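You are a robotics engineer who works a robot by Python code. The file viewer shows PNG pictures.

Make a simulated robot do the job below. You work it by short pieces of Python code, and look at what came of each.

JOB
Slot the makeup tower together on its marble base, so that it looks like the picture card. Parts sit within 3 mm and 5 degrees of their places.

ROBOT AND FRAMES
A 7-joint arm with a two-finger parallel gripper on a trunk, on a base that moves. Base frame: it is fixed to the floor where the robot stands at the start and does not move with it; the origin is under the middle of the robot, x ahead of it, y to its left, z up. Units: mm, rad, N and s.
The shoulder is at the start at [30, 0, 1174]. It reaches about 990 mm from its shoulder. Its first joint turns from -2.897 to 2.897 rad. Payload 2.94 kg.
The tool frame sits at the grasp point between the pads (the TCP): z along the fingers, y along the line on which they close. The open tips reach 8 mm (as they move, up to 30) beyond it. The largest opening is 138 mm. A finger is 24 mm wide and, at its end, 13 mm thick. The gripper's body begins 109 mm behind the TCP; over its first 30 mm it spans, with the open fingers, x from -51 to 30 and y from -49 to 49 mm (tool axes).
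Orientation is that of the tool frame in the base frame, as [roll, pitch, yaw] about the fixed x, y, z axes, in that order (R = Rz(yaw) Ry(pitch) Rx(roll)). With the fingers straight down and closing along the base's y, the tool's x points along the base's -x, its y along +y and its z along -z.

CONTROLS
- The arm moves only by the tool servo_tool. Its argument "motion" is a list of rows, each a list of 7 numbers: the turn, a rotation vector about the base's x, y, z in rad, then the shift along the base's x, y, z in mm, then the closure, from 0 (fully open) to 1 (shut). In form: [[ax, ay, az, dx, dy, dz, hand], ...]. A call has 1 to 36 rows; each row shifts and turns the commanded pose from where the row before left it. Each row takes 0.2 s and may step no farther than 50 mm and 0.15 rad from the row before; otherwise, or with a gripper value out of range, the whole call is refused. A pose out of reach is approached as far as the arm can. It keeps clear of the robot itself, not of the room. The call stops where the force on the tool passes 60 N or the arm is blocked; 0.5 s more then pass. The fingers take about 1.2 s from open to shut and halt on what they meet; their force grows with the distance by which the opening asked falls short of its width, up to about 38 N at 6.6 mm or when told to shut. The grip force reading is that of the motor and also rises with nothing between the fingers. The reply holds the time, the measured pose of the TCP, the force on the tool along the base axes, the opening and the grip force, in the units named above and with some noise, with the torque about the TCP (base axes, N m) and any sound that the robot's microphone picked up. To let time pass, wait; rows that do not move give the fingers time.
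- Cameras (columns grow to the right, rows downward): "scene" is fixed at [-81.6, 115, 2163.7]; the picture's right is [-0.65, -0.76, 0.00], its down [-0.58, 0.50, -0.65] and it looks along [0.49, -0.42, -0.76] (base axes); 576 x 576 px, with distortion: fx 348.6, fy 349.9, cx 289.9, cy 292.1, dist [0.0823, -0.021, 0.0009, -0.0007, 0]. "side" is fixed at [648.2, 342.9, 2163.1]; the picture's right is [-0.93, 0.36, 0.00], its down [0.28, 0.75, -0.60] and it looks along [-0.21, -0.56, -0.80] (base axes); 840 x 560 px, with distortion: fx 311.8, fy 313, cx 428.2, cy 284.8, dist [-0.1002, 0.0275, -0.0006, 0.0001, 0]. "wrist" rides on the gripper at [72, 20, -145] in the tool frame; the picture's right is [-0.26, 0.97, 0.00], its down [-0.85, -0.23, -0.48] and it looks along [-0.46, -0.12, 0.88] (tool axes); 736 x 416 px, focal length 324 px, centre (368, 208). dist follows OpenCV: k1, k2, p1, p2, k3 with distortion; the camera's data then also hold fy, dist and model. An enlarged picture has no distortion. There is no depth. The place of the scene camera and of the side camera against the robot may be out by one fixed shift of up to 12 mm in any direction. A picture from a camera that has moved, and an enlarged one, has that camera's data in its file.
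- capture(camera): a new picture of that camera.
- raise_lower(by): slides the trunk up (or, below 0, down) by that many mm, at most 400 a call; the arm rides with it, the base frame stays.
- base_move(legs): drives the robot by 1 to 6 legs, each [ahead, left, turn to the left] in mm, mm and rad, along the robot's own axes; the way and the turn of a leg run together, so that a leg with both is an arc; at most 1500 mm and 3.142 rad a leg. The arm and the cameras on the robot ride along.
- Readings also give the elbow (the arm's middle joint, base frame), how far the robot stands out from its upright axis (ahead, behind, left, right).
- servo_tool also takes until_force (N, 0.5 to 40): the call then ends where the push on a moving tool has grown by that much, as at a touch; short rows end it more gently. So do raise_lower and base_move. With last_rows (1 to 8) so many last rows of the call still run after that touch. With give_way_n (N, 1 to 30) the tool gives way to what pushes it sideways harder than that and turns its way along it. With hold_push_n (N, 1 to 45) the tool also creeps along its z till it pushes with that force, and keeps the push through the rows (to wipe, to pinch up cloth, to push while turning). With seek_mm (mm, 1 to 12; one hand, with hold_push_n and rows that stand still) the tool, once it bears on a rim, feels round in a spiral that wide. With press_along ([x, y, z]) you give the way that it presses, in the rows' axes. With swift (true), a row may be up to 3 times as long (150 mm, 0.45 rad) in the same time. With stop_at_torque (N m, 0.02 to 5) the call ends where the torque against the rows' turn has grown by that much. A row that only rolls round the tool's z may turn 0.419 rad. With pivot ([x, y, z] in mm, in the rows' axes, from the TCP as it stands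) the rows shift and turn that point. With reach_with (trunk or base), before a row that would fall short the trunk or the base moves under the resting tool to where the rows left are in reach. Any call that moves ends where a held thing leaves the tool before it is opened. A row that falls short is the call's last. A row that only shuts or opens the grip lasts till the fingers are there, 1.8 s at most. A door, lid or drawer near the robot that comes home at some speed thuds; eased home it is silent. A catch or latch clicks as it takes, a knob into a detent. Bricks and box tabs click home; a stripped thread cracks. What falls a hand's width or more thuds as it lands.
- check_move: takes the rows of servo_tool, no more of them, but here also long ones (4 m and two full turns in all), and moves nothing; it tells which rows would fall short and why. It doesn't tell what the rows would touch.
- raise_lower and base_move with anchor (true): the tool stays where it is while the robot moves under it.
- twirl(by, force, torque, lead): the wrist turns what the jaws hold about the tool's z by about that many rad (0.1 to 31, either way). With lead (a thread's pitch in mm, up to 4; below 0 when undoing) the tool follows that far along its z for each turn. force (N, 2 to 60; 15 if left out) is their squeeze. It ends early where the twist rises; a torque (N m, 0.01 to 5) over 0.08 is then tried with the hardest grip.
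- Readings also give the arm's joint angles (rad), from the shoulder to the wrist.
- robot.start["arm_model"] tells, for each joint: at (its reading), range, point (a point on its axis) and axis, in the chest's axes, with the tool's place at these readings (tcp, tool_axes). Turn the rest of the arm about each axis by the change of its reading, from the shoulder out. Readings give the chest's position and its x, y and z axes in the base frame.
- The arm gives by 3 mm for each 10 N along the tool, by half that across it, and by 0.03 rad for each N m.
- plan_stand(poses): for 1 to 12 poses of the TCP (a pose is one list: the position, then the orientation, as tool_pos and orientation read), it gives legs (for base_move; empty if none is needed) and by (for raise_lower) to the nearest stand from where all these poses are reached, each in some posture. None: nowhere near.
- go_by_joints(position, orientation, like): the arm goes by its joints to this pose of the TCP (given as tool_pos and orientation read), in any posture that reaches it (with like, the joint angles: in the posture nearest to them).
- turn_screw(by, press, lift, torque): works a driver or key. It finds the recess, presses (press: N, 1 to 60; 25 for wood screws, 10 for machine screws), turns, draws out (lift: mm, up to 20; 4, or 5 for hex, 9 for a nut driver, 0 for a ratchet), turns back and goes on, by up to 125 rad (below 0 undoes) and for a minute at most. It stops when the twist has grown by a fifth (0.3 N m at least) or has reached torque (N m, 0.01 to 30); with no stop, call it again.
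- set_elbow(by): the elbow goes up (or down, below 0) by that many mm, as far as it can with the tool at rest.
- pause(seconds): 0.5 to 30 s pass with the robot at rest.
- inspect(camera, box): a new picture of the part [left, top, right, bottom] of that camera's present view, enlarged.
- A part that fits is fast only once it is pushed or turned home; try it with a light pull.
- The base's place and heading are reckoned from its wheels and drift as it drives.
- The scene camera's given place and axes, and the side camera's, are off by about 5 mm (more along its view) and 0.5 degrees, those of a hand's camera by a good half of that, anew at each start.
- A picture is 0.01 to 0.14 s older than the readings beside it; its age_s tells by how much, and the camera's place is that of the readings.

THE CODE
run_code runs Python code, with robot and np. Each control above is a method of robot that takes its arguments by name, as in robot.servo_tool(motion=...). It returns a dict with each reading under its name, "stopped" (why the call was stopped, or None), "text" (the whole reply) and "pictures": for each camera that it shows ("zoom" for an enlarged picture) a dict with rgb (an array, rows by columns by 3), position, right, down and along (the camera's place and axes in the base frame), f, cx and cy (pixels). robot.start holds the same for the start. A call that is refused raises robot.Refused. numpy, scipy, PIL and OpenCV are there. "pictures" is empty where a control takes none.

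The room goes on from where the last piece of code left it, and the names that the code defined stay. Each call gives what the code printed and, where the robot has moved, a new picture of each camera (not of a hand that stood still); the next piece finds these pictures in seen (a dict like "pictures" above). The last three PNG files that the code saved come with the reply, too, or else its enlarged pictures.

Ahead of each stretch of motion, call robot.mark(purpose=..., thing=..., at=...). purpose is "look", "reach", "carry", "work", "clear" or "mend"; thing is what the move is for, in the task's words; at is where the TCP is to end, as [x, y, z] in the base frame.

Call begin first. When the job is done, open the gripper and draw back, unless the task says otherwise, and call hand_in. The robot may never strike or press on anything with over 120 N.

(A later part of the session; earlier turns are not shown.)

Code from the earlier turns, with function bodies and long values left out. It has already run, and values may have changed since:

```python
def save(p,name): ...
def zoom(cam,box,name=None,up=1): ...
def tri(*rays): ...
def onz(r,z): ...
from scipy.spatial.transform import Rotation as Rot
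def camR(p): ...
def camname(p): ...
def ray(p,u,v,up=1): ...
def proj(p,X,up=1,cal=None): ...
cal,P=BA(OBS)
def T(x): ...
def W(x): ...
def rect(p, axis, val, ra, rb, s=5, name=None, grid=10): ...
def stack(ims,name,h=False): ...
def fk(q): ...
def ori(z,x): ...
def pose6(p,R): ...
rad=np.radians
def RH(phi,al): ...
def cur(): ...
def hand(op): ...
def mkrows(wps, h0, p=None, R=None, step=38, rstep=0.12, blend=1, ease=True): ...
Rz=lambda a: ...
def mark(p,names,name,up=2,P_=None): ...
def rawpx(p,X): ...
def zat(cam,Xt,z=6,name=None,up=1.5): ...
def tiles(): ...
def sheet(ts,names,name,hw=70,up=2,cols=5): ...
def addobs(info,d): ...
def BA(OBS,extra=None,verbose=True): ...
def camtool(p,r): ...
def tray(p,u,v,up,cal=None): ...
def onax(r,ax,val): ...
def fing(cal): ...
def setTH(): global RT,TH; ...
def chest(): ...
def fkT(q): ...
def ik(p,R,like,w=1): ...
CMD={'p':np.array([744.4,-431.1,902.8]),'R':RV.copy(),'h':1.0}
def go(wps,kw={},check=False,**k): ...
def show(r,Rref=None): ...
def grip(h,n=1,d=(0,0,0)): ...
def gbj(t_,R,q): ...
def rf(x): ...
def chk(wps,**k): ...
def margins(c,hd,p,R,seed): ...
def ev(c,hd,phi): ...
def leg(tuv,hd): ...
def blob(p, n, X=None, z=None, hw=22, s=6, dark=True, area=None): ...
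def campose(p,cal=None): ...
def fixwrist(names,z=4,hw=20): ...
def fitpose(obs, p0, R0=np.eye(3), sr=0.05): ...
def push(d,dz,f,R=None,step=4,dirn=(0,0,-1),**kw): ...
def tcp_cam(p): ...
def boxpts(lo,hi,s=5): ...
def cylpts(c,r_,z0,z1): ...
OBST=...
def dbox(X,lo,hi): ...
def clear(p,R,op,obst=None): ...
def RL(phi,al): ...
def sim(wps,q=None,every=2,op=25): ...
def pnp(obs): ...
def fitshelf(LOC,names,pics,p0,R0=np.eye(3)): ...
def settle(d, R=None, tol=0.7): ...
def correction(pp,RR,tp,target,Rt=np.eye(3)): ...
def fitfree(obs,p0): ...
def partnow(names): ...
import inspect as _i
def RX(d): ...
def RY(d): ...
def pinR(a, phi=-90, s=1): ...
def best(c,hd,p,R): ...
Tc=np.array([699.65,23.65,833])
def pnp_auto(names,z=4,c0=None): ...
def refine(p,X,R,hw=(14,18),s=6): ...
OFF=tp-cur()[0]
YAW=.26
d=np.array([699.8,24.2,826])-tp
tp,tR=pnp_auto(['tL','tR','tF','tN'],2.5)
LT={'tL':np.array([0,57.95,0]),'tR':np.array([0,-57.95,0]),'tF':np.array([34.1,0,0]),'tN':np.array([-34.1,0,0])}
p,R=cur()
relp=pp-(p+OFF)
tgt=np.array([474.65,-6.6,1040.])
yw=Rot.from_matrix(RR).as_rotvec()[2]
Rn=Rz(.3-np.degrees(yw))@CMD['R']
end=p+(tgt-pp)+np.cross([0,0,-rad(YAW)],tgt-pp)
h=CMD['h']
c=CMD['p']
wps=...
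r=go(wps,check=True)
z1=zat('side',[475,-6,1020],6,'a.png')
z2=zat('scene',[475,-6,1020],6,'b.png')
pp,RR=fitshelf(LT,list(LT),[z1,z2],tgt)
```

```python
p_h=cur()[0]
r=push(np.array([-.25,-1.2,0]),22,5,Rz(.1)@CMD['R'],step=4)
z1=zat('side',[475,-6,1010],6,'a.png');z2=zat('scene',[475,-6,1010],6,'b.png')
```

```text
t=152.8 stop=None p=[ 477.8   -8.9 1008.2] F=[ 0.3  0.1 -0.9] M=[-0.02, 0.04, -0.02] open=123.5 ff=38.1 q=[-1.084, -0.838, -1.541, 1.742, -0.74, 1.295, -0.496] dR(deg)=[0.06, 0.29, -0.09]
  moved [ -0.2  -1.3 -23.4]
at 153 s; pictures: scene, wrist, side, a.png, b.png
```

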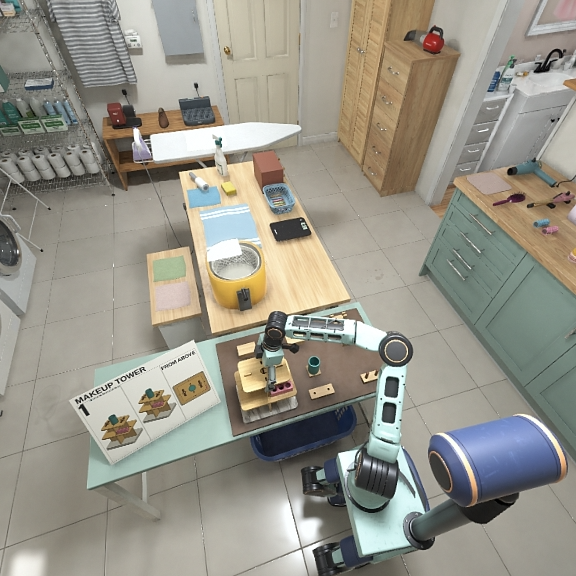

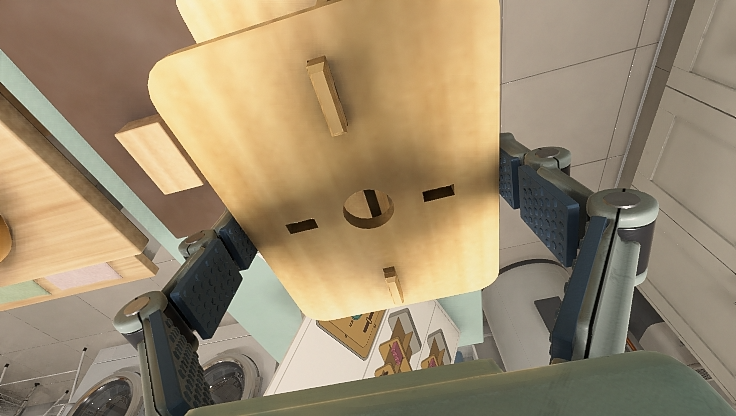

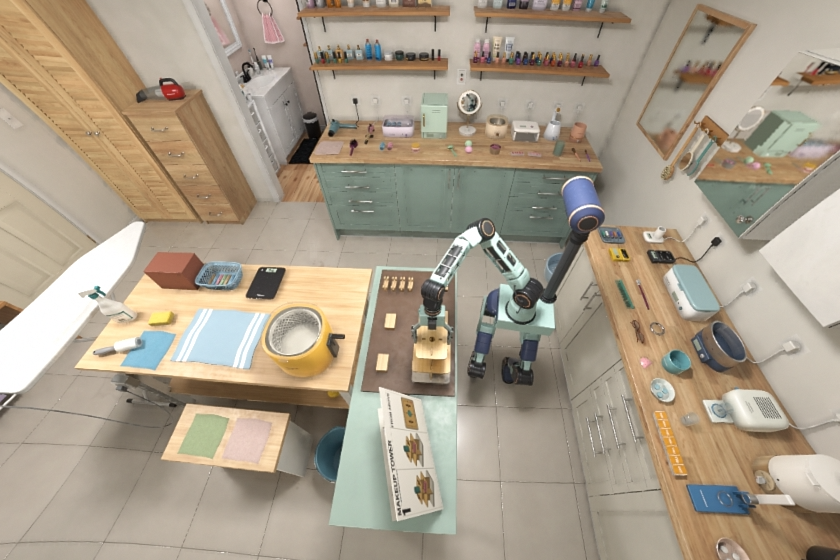

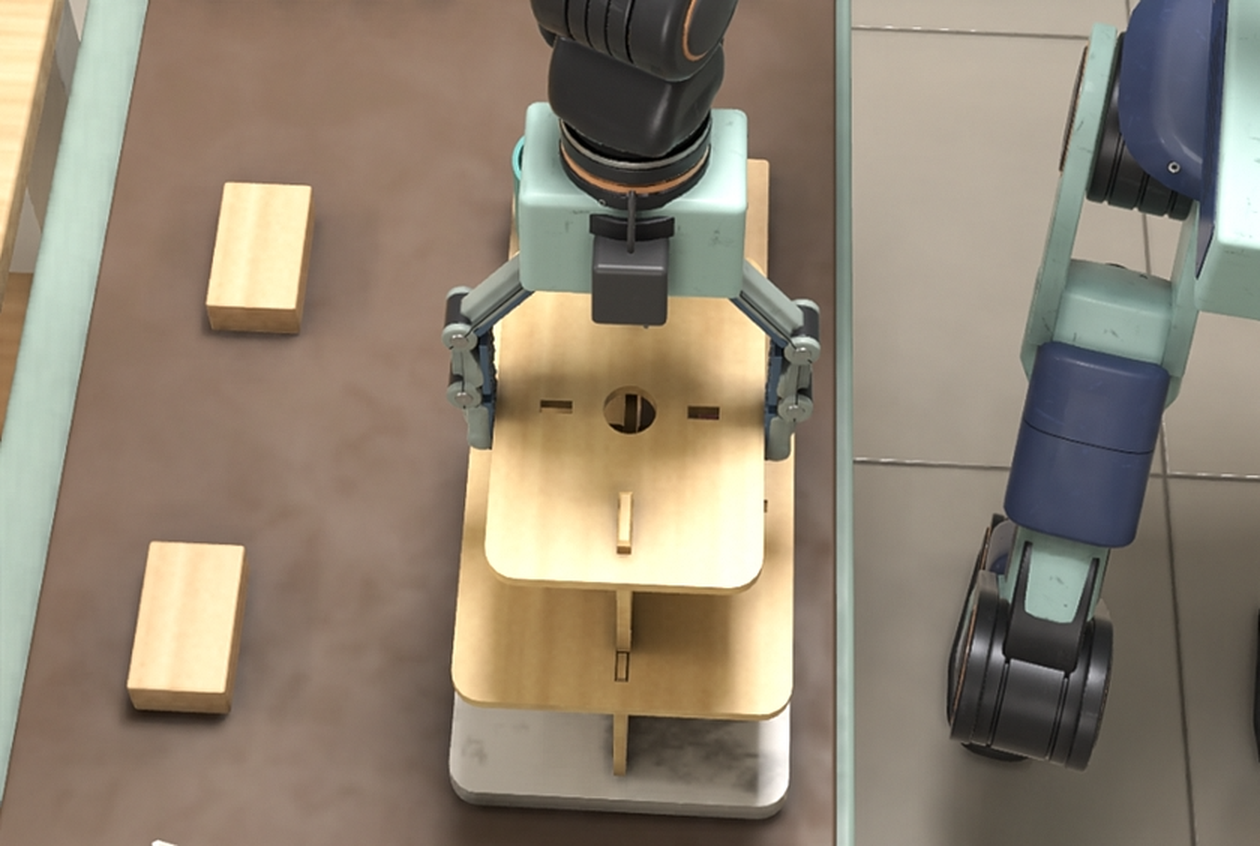

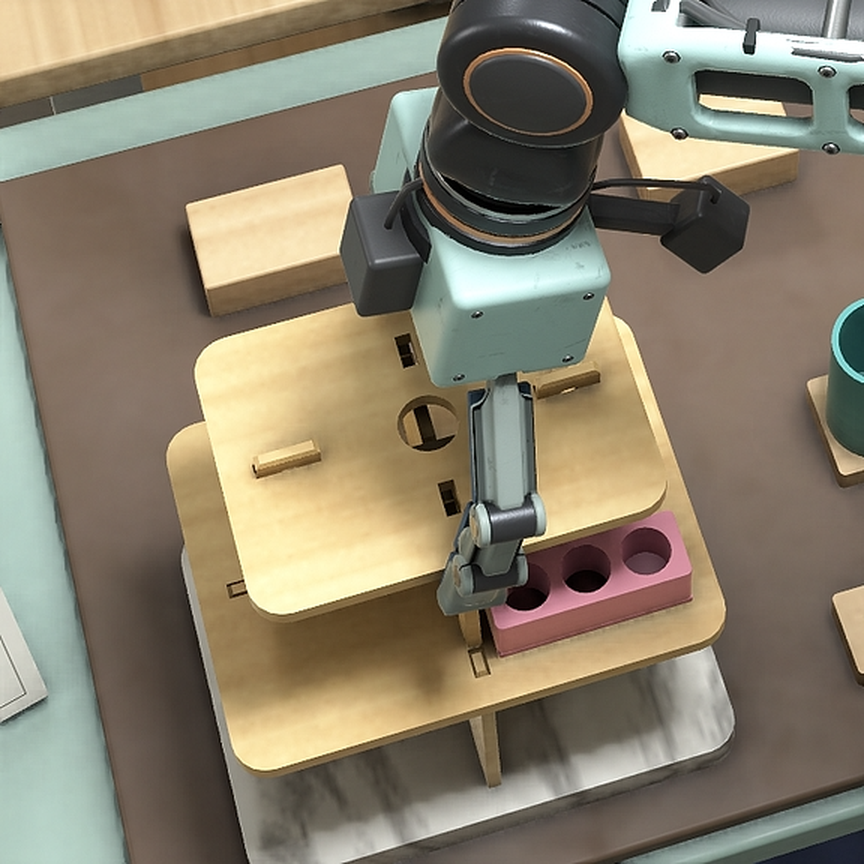

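```python
robot.mark(purpose="work",thing="top shelf",at=[float(a) for a in W(cur()[0]-[0,0,14])])
r=push(np.zeros(3),16.5,8,step=3)
z1=zat('side',[475,-6,1010],6,'a.png');z2=zat('scene',[475,-6,1010],6,'b.png')
w1=zoom('wrist',[260,150,480,274],'c.png',1.5)
```

```text
t=154.7 stop=stopped in row 6: the force on the tool changed by as much as was asked; the commanded pose now lies on the row's line, as far along as the tool got p=[477.4  -9.9 995.2] F=[ 0.1 -0.3  0.5] M=[-0.04, 0.08, 0.0] open=123.5 ff=37.5 q=[-1.084, -0.848, -1.559, 1.765, -0.752, 1.269, -0.492] dR(deg)=[0.06, 0.4, -0.07]
   stopped in row 6 : the force on the tool changed by as much as was asked; the commanded pose now lies on the row's line, as far along as the tool got
  moved [ -0.3  -1.  -13. ]
3.35 times; it has an f, cx and cy of its own (416, 736, 3)
at 155 s; pictures: scene, wrist, side, a.png, b.png, c.png
```

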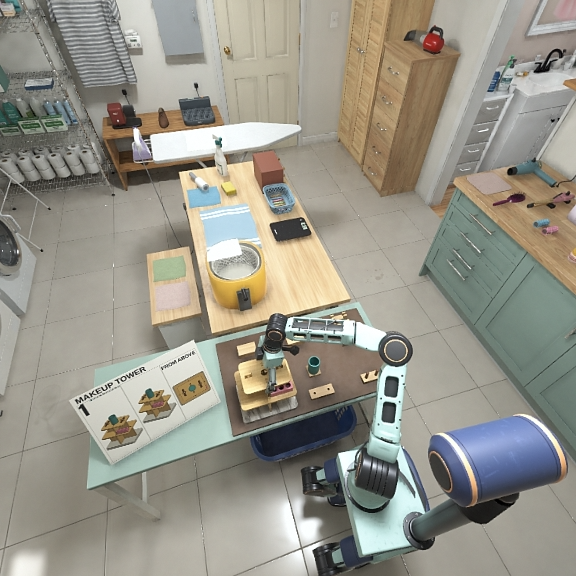

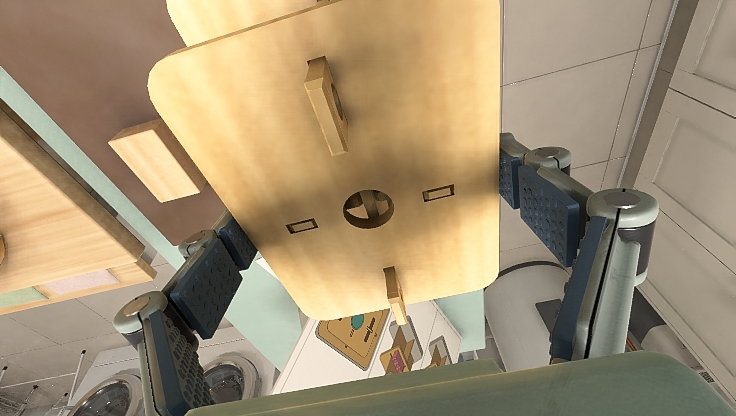

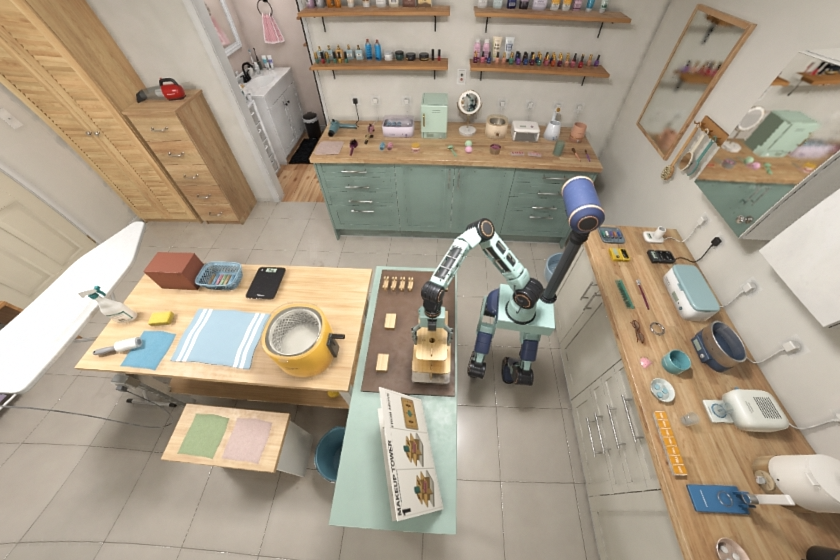

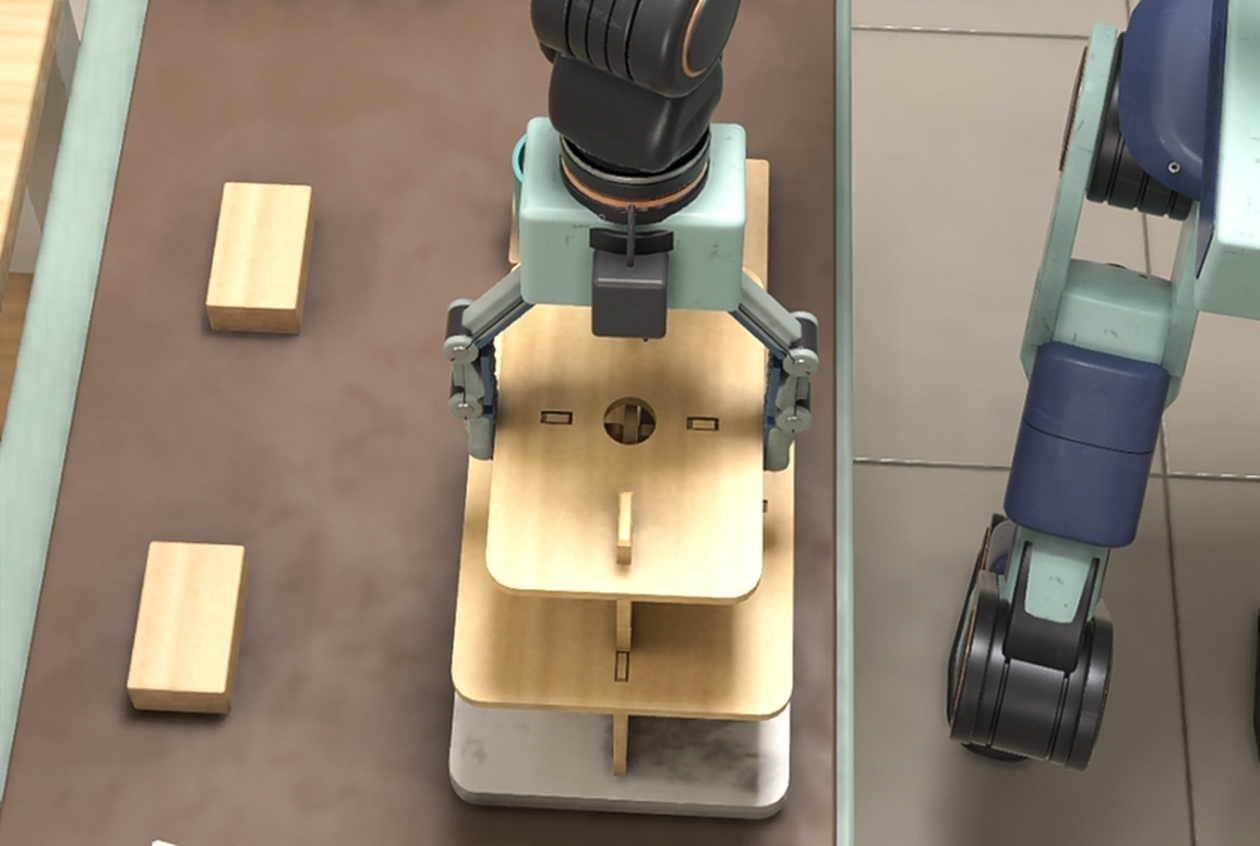

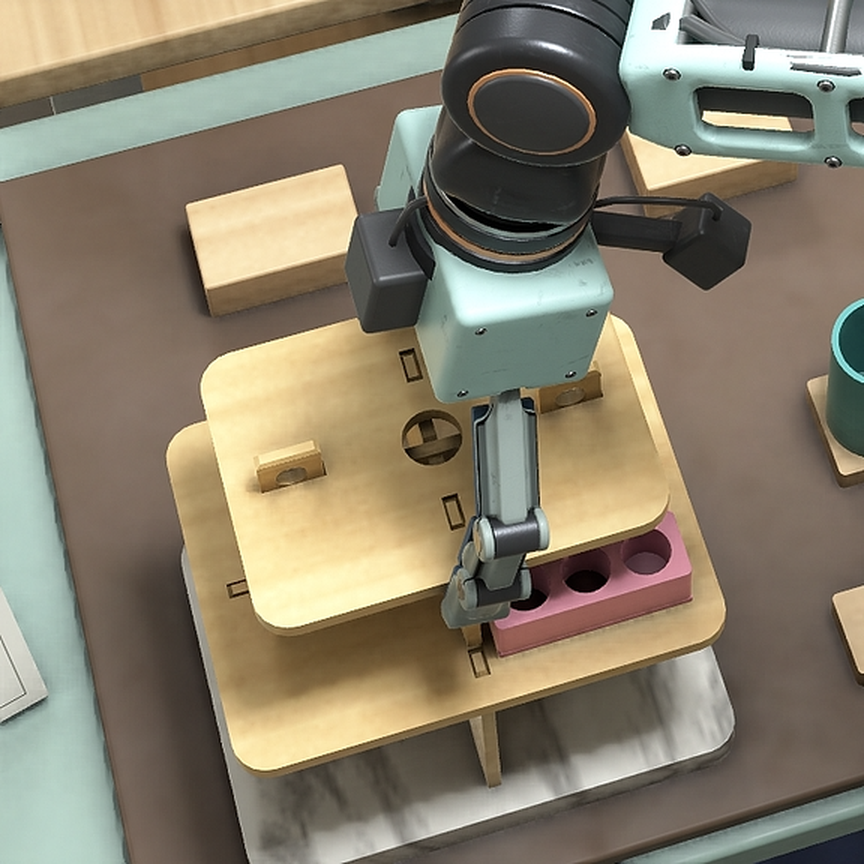

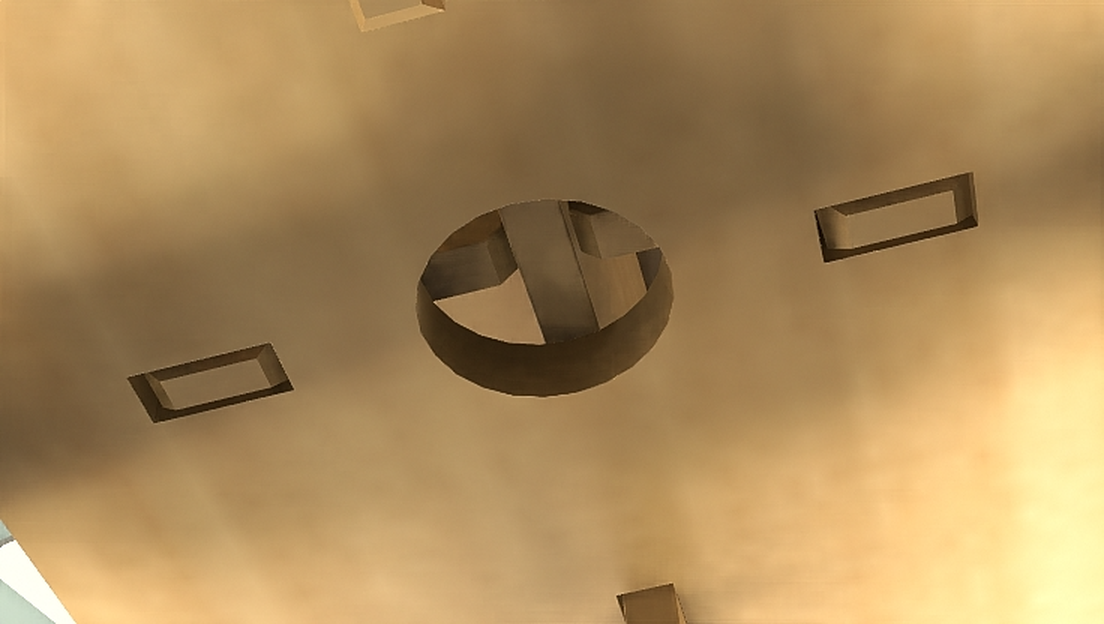

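```python
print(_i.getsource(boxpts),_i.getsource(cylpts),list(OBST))
za=zat('side',[424.6,-445,835],10,'a.png',1.3);zb=zat('scene',[424.6,-445,835],10,'b.png',1.3)
```

```text
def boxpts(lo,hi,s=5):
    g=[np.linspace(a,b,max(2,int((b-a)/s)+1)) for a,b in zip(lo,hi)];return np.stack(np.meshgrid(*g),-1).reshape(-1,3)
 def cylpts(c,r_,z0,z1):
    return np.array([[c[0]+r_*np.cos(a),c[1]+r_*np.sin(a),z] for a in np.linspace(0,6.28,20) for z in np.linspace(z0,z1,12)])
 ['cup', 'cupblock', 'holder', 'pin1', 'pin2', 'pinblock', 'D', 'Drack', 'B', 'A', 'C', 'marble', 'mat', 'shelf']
at 155 s; pictures: a.png, b.png
```

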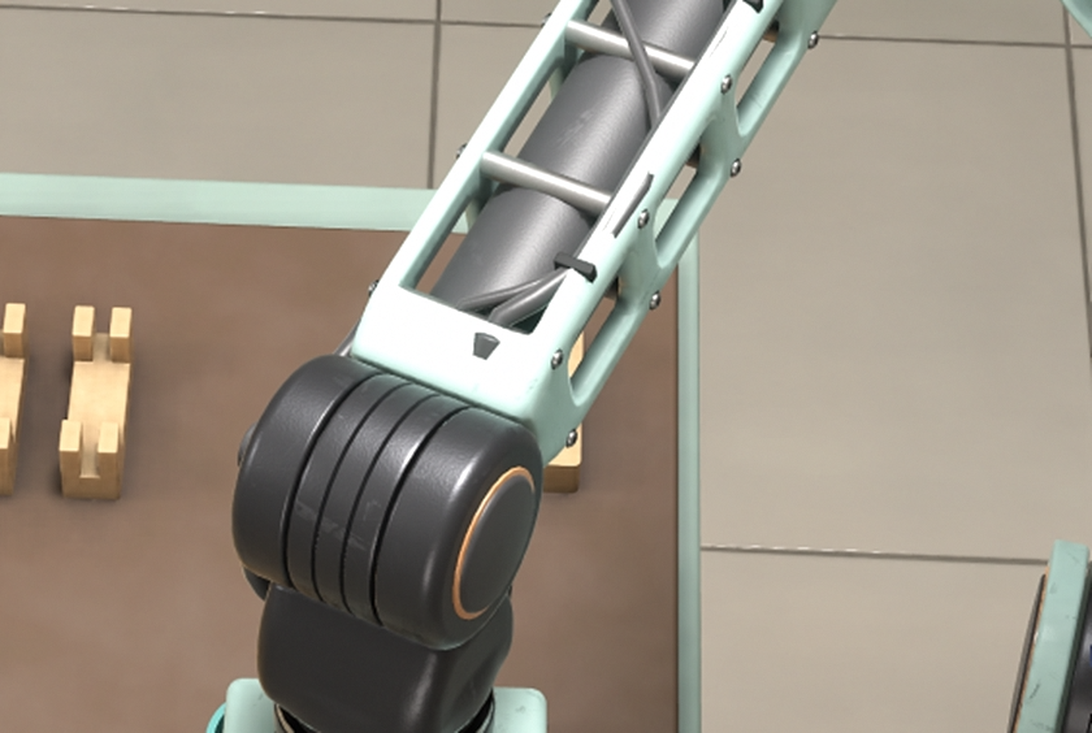

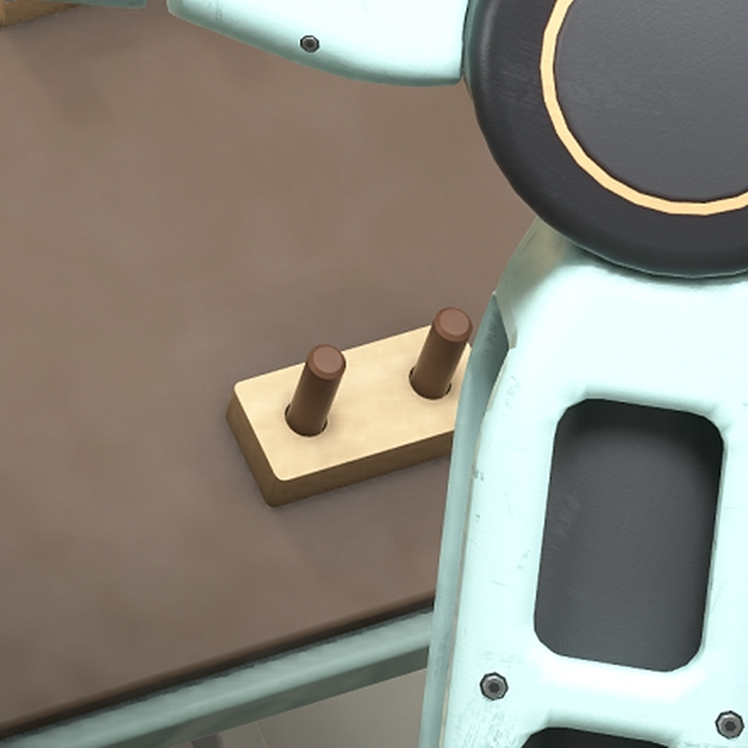

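```python
OBST={'cup':cylpts([524.5,-226.3],26,810,879),'top':boxpts([412,-92,995],[538,79,1004]),'tabs':np.vstack([boxpts([472,-78,1004],[478,-52,1025],3),boxpts([472,38,1004],[478,64,1025],3)]),'mid':boxpts([392,-118,912],[558,106,921]),'holder':boxpts([412,-102,921],[444,-12,949]),'pin2':cylpts([424.5,-467.6],6,816,855),'pblock':boxpts([408,-490,797],[442,-402,816]),'hblock':boxpts([400,-290,797],[450,-160,815])}
A_=40;Rp,Ri=pinR(A_);Rp=Rz(-YAW)@Rp;Ri=Rz(-YAW)@Ri
def offat(X): return np.array([-3.4,4.4,.9])+np.cross([0,0,rad(.3)],np.array(X,float)-[700,24,0])
g1=np.array([424.6,-423.7+23.9,857.8]);print(offat(g1))
hv=g1-offat(g1)-Rp[:,2]*32
from scipy.spatial.transform import Slerp
def sl(Ra,Rb,f): return Slerp([0,1],Rot.from_matrix([Ra,Rb]))(f).as_matrix()
c=CMD['p'];Rc_=CMD['R'];H30=hand(30)
wps=[(c+[0,-10,32],Rc_,0,25),(np.array([468,-90,1068.]),sl(Rc_,Rp,.1),.1),(np.array([448,-230,1040.]),sl(Rc_,Rp,.5),.6),(np.array([430,-340,950.]),sl(Rc_,Rp,.92),H30),(hv,Rp,H30,28)]
h_=CMD['h'];CMD['h']=0
chk(wps);q=sim(wps,op=30)
CMD['h']=h_
for X in [[405,51,1040],[405,-65,1040]]: print(best(chest()[0],82,X,Ri))
```

```text
[-1.2  3.   0.9]
15 every row is in reach
0 [ 477.4  -13.6 1007.1] [-1.07, -0.84, -1.54, 1.75, -0.74, 1.3, -0.51] 0.0 top (0.0, 'tip')
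2 [ 472.4  -57.7 1049.2] [-0.96, -0.79, -1.45, 1.71, -0.7, 1.43, -0.57] 0.0 tabs (9.2, 'tip')
4 [ 462.7 -127.2 1060.6] [-0.85, -0.73, -1.42, 1.74, -0.72, 1.56, -0.63] 0.0 top (36.8, 'tip')
6 [ 452.1 -201.  1045.8] [-0.77, -0.67, -1.44, 1.83, -0.82, 1.64, -0.68] 0.0 top (103.0, 'fing')
8 [ 442.2 -265.3 1011.1] [-0.75, -0.63, -1.55, 1.97, -0.96, 1.64, -0.65] 0.0 cup (110.0, 'tip')
10 [ 432.7 -323.5  963.5] [-0.84, -0.65, -1.75, 2.12, -1.16, 1.64, -0.53] 0.0 top (97.7, 'box')
12 [ 428.  -358.7  914.6] [-0.93, -0.74, -1.92, 2.2, -1.32, 1.64, -0.41] 0.0 top (67.4, 'j6')
14 [ 425.9 -378.2  877.5] [-0.97, -0.82, -2.04, 2.23, -1.43, 1.64, -0.33] 0.0 pblock (35.7, 'tip')
(np.float64(0.3993597402235314), array([-1.1, -0.2, -1.3,  2.2, -1.1,  1. ,  1.8]), '0.40(J4)')
(np.float64(0.1564618039385577), array([-0.3, -0.4, -0.7,  2.4, -1.1,  1. ,  1.6]), '0.16(J4)')
at 155 s; pictures: scene, wrist, side
```

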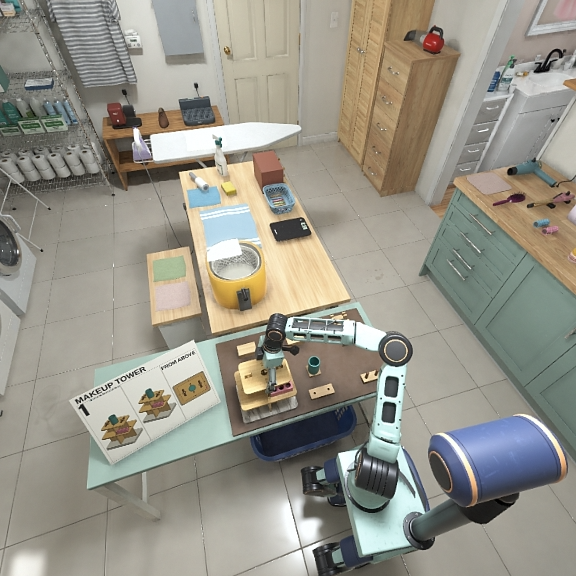

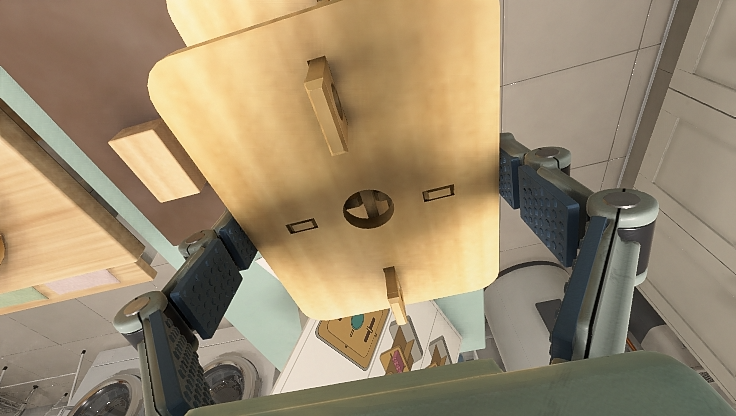

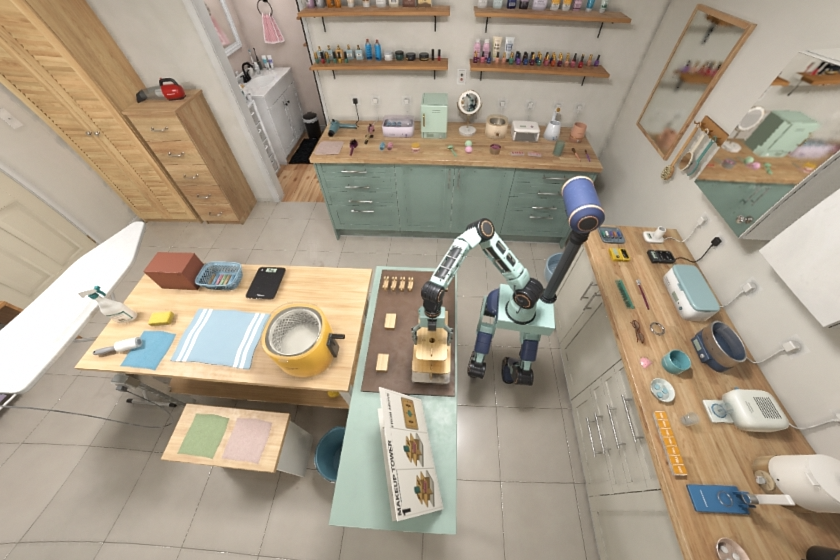

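```python
robot.mark(purpose="clear",thing="top shelf",at=[float(a) for a in W(c)])
r=grip(0,0)
assert r['opening']>133
robot.mark(purpose="reach",thing="first pin",at=[float(a) for a in W(g1-offat(g1))])
r=go(wps,check=True)
za=zat('side',[424.6,-420,855],8,'a.png',1.3);zb=zat('scene',[424.6,-420,855],8,'b.png',1.3)
w1=zoom('wrist',[258,110,478,234],'c.png',1.6)
```

```text
t=155.2 stop=None p=[477.5 -10.  995.1] F=[-0.3 -0.5 -0.4] M=[-0.03, -0.0, 0.0] open=137.5 ff=0.0 q=[-1.084, -0.848, -1.559, 1.765, -0.752, 1.269, -0.492] dR(deg)=[-0.06, -0.0, -0.11]
   mean force : [0.31, -0.01, 0.16]
t=158.7 stop=None p=[ 426.6 -374.9  877. ] F=[-0.5  0.4 -1. ] M=[0.0, 0.02, 0.01] open=30.7 ff=0.1 q=[-0.998, -0.792, -2.061, 2.234, -1.419, 1.618, -0.325] dR(deg)=[-0.08, -0.17, 0.49]
   meas-cmd [ 0.7  3.4 -0.5]
3.35 times; it has an f, cx and cy of its own (416, 736, 3)
at 159 s; pictures: scene, wrist, side, a.png, b.png, c.png
```

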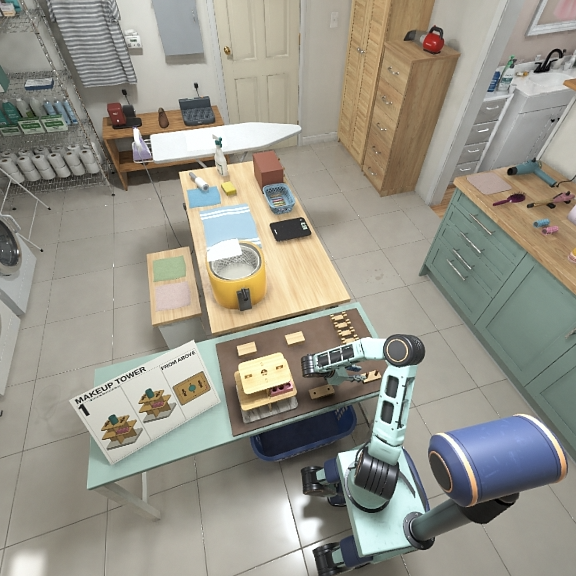

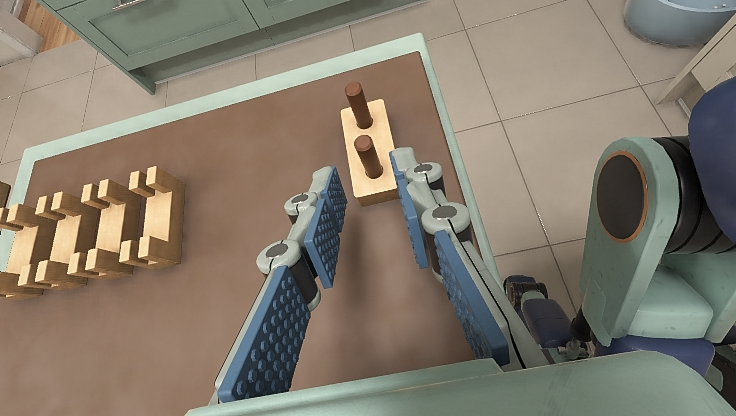

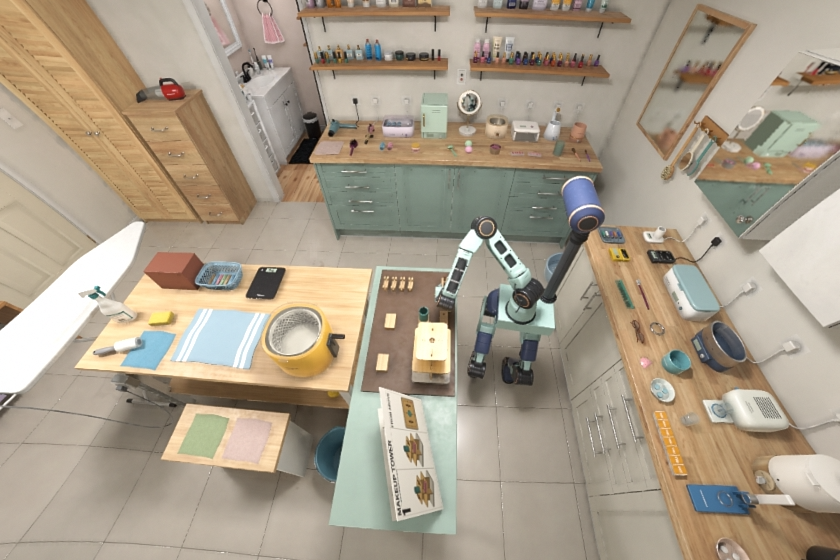

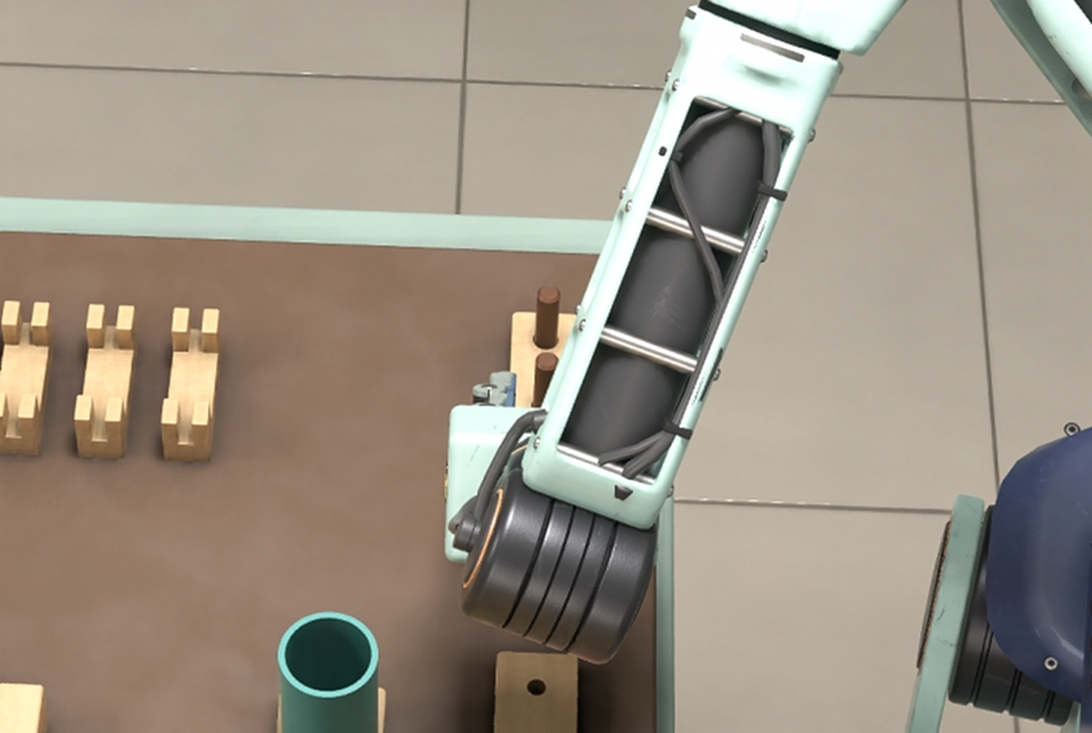

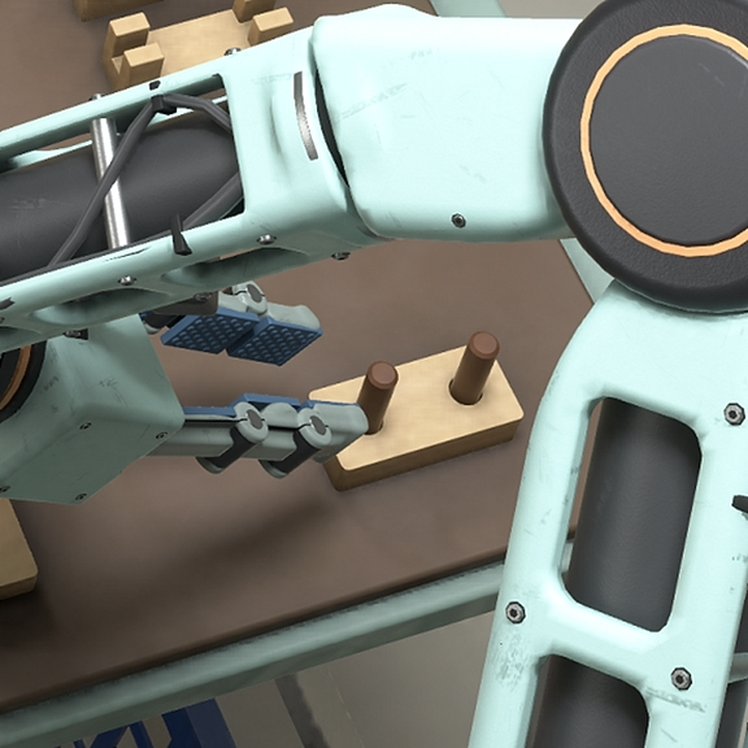

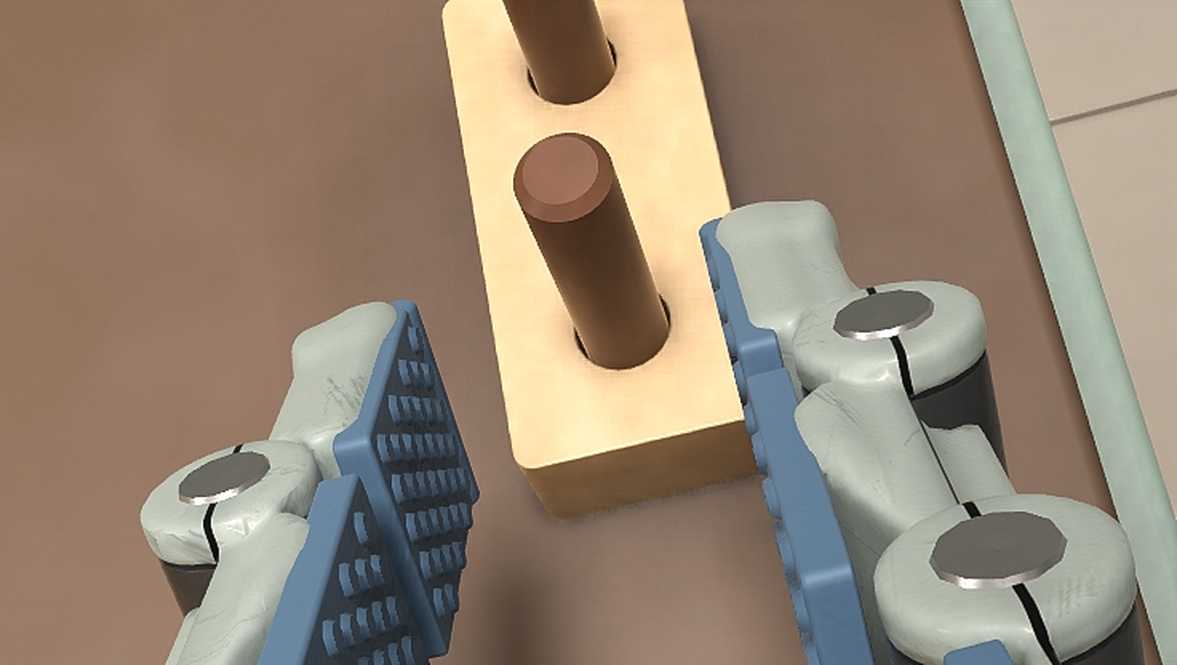

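```python
w1=zoom('wrist',[240,70,500,217],'a.png',2)
zb=zat('scene',[430,-415,855],20,'b.png',1.8)
zc=zat('scene',[475,-6,1010],9,'c.png',2)
zd=zat('side',[475,-6,1010],8)
```

```text
2.83 times; it has an f, cx and cy of its own (416, 736, 3)
at 159 s; pictures: a.png, b.png, c.png
```

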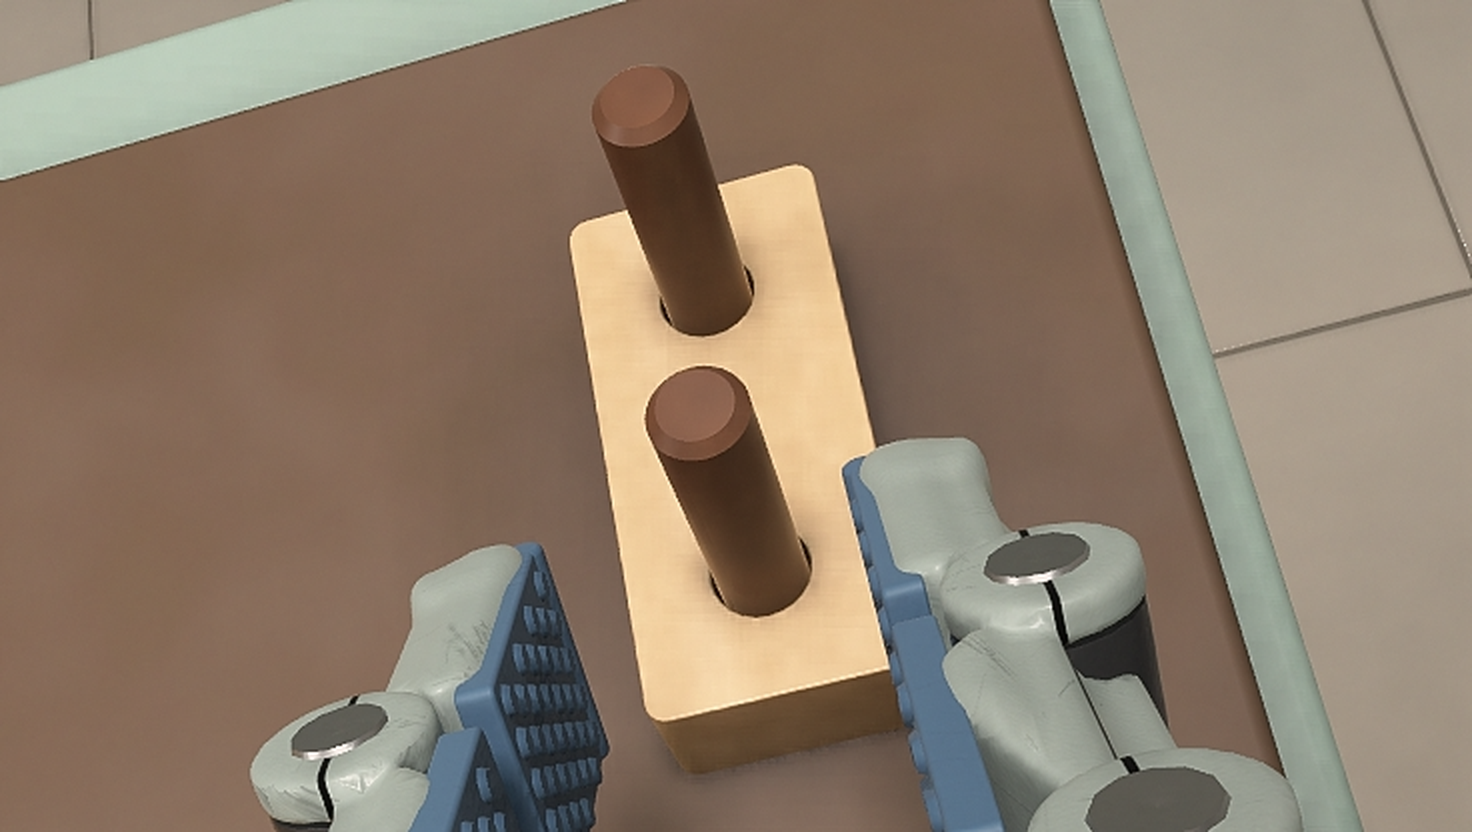

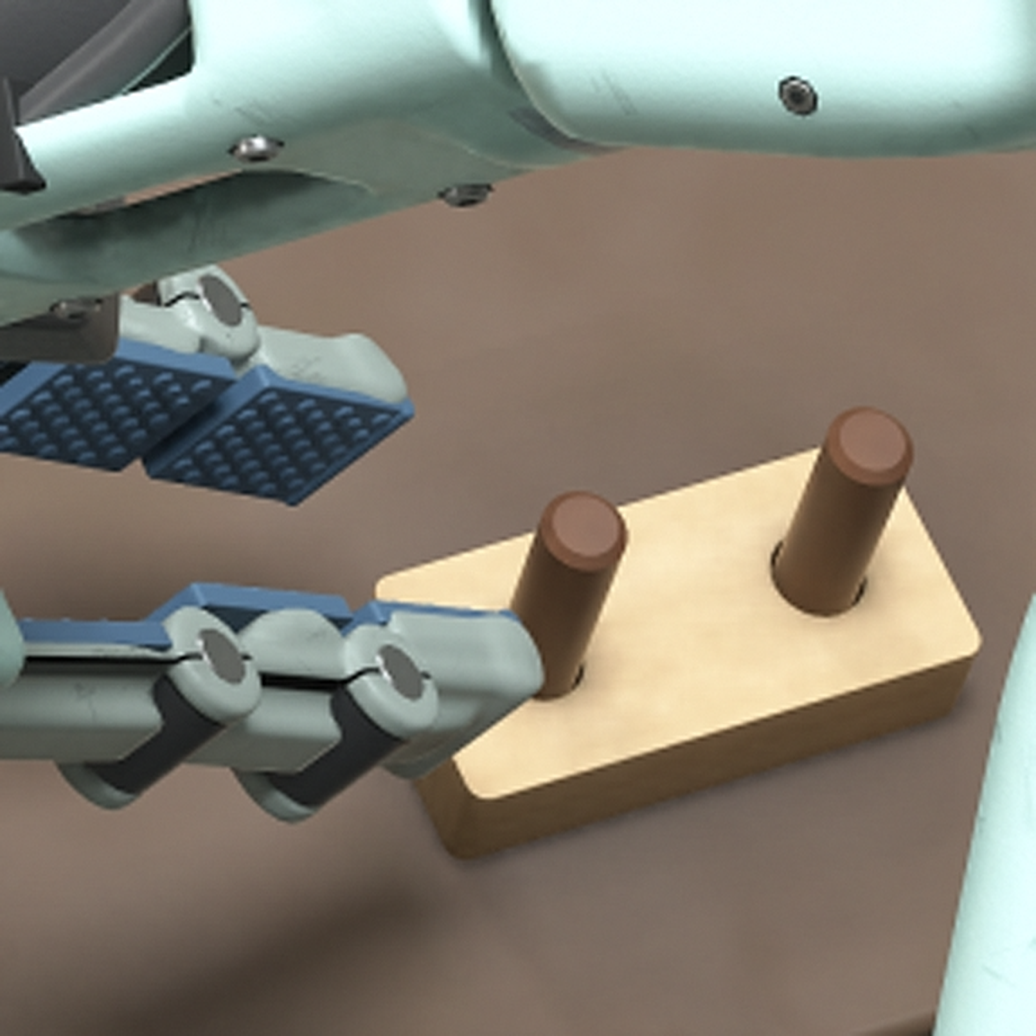

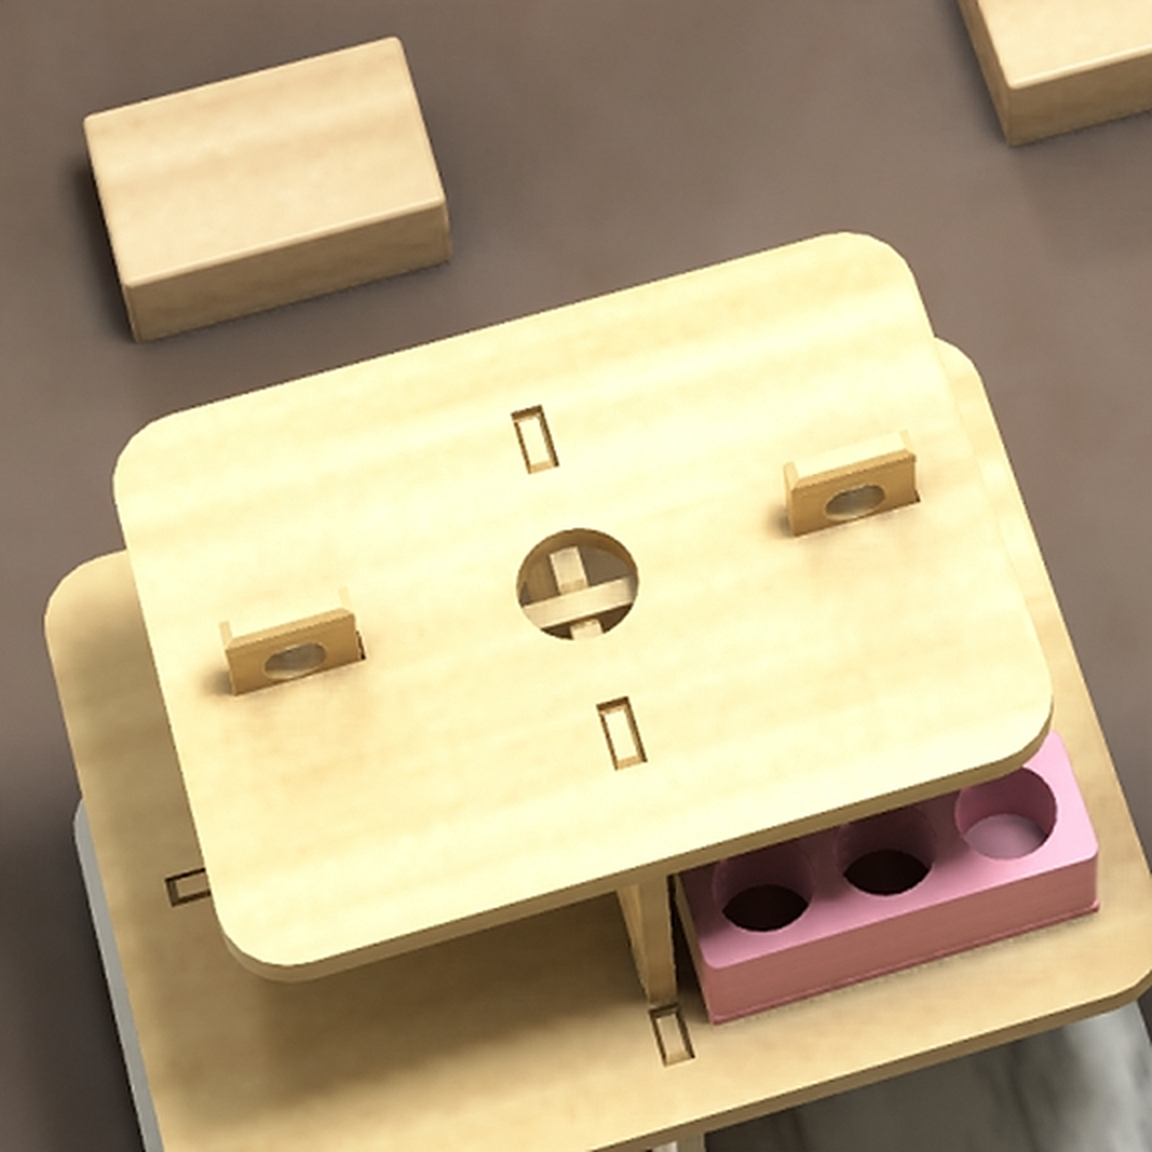

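```python
key=tuple(w1['position'])
pnp([('p1',w1,694,406,2),('p2',w1,637,96,2),('p1b',w1,760,572,2),('p2b',w1,707,295,2)])
tp,tR=tcp_cam(w1);p,R=cur();print(tp,tp-p,np.degrees(Rot.from_matrix(tR@pinR(40)[0].T).as_rotvec()))
print([T(P[k]) for k in ['p1','p2','p1b','p2b']])
for n,a,b in [('p1',(694,406),(584,525)),('p2',(637,96),(871,440)),('p2b',(707,295),(819,577)),('pad +x tip',(540,544),(414,412)),('pad -x tip',(609,752),(294,506)),('pad +x rear',(492,692),(271,386)),('near pad +x tip',(842,466),(512,611)),('blk near-left',(648,722),(373,580)),('blk far right',(808,162),(985,648))]:
    x,e=tri(ray(w1,*a,2),ray(zb,*b,1.8));x=T(x);print(n,x,round(e,2),'tool',tR.T@(x-tp))
stack([rect(zd,'z',1003.6,(85,-100),(545,405),4),rect(zc,'z',1003.6,(85,-100),(545,405),4)],'a.png',h=True)
rect(zc,'u',471.7,(75,-90),(1030,995),8,'b.png')
pp,RR=fitshelf(LT,['tF','tN'],[zc,zd],np.array([474.6,-6.8,1003.6]))
```

```text
view corr [-2.  -0.9 -4. ] [-0.52, 0.4, 0.25] res [0.09, 0.03, 0.13, 0.06]
[ 425.4 -375.8  873.5] [-1.2 -0.9 -3.5] [-0.6  0.3  0.4]
[array([ 424.6, -423.7,  854.8]), array([ 424.5, -467.6,  854.8]), array([ 424.3, -424.4,  814.5]), array([ 424.3, -468.1,  815. ])]
p1 [ 424.7 -423.6  855.4] 0.22 tool [16.4  0.9 48.4]
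p2 [ 424.7 -467.7  855. ] 0.31 tool [44.   1.2 82.8]
p2b [ 424.2 -467.8  815.2] 0.08 tool [ 13.4   1.5 108.1]
pad +x tip [ 440.4 -402.1  871.3] 0.6 tool [ 15.1 -14.8  21.8]
pad -x tip [ 439.7 -386.5  854.5] 0.27 tool [ -7.8 -14.3  20.4]
pad +x rear [ 442.  -378.3  889.5] 0.52 tool [ 14.1 -16.5  -8.2]
near pad +x tip [ 410.2 -403.3  869.3] 0.16 tool [14.1 15.3 23.9]
blk near-left [ 441.3 -405.6  818.2] 0.01 tool [-23.7 -16.   58.2]
blk far right [ 406.9 -485.1  815.7] 0.1 tool [ 24.6  19.  121.1]
pos [475.81, -7.66, 1003.04] rot deg [-0.0, 0.02, 0.27] res [0.4, 0.8, 0.8, 0.6]
pos [475.79, -7.67, 1003.01] rot deg [-0.0, 0.03, 0.27] res [0.4, 0.7, 0.7, 0.5]
at 159 s; pictures: a.png, b.png
```

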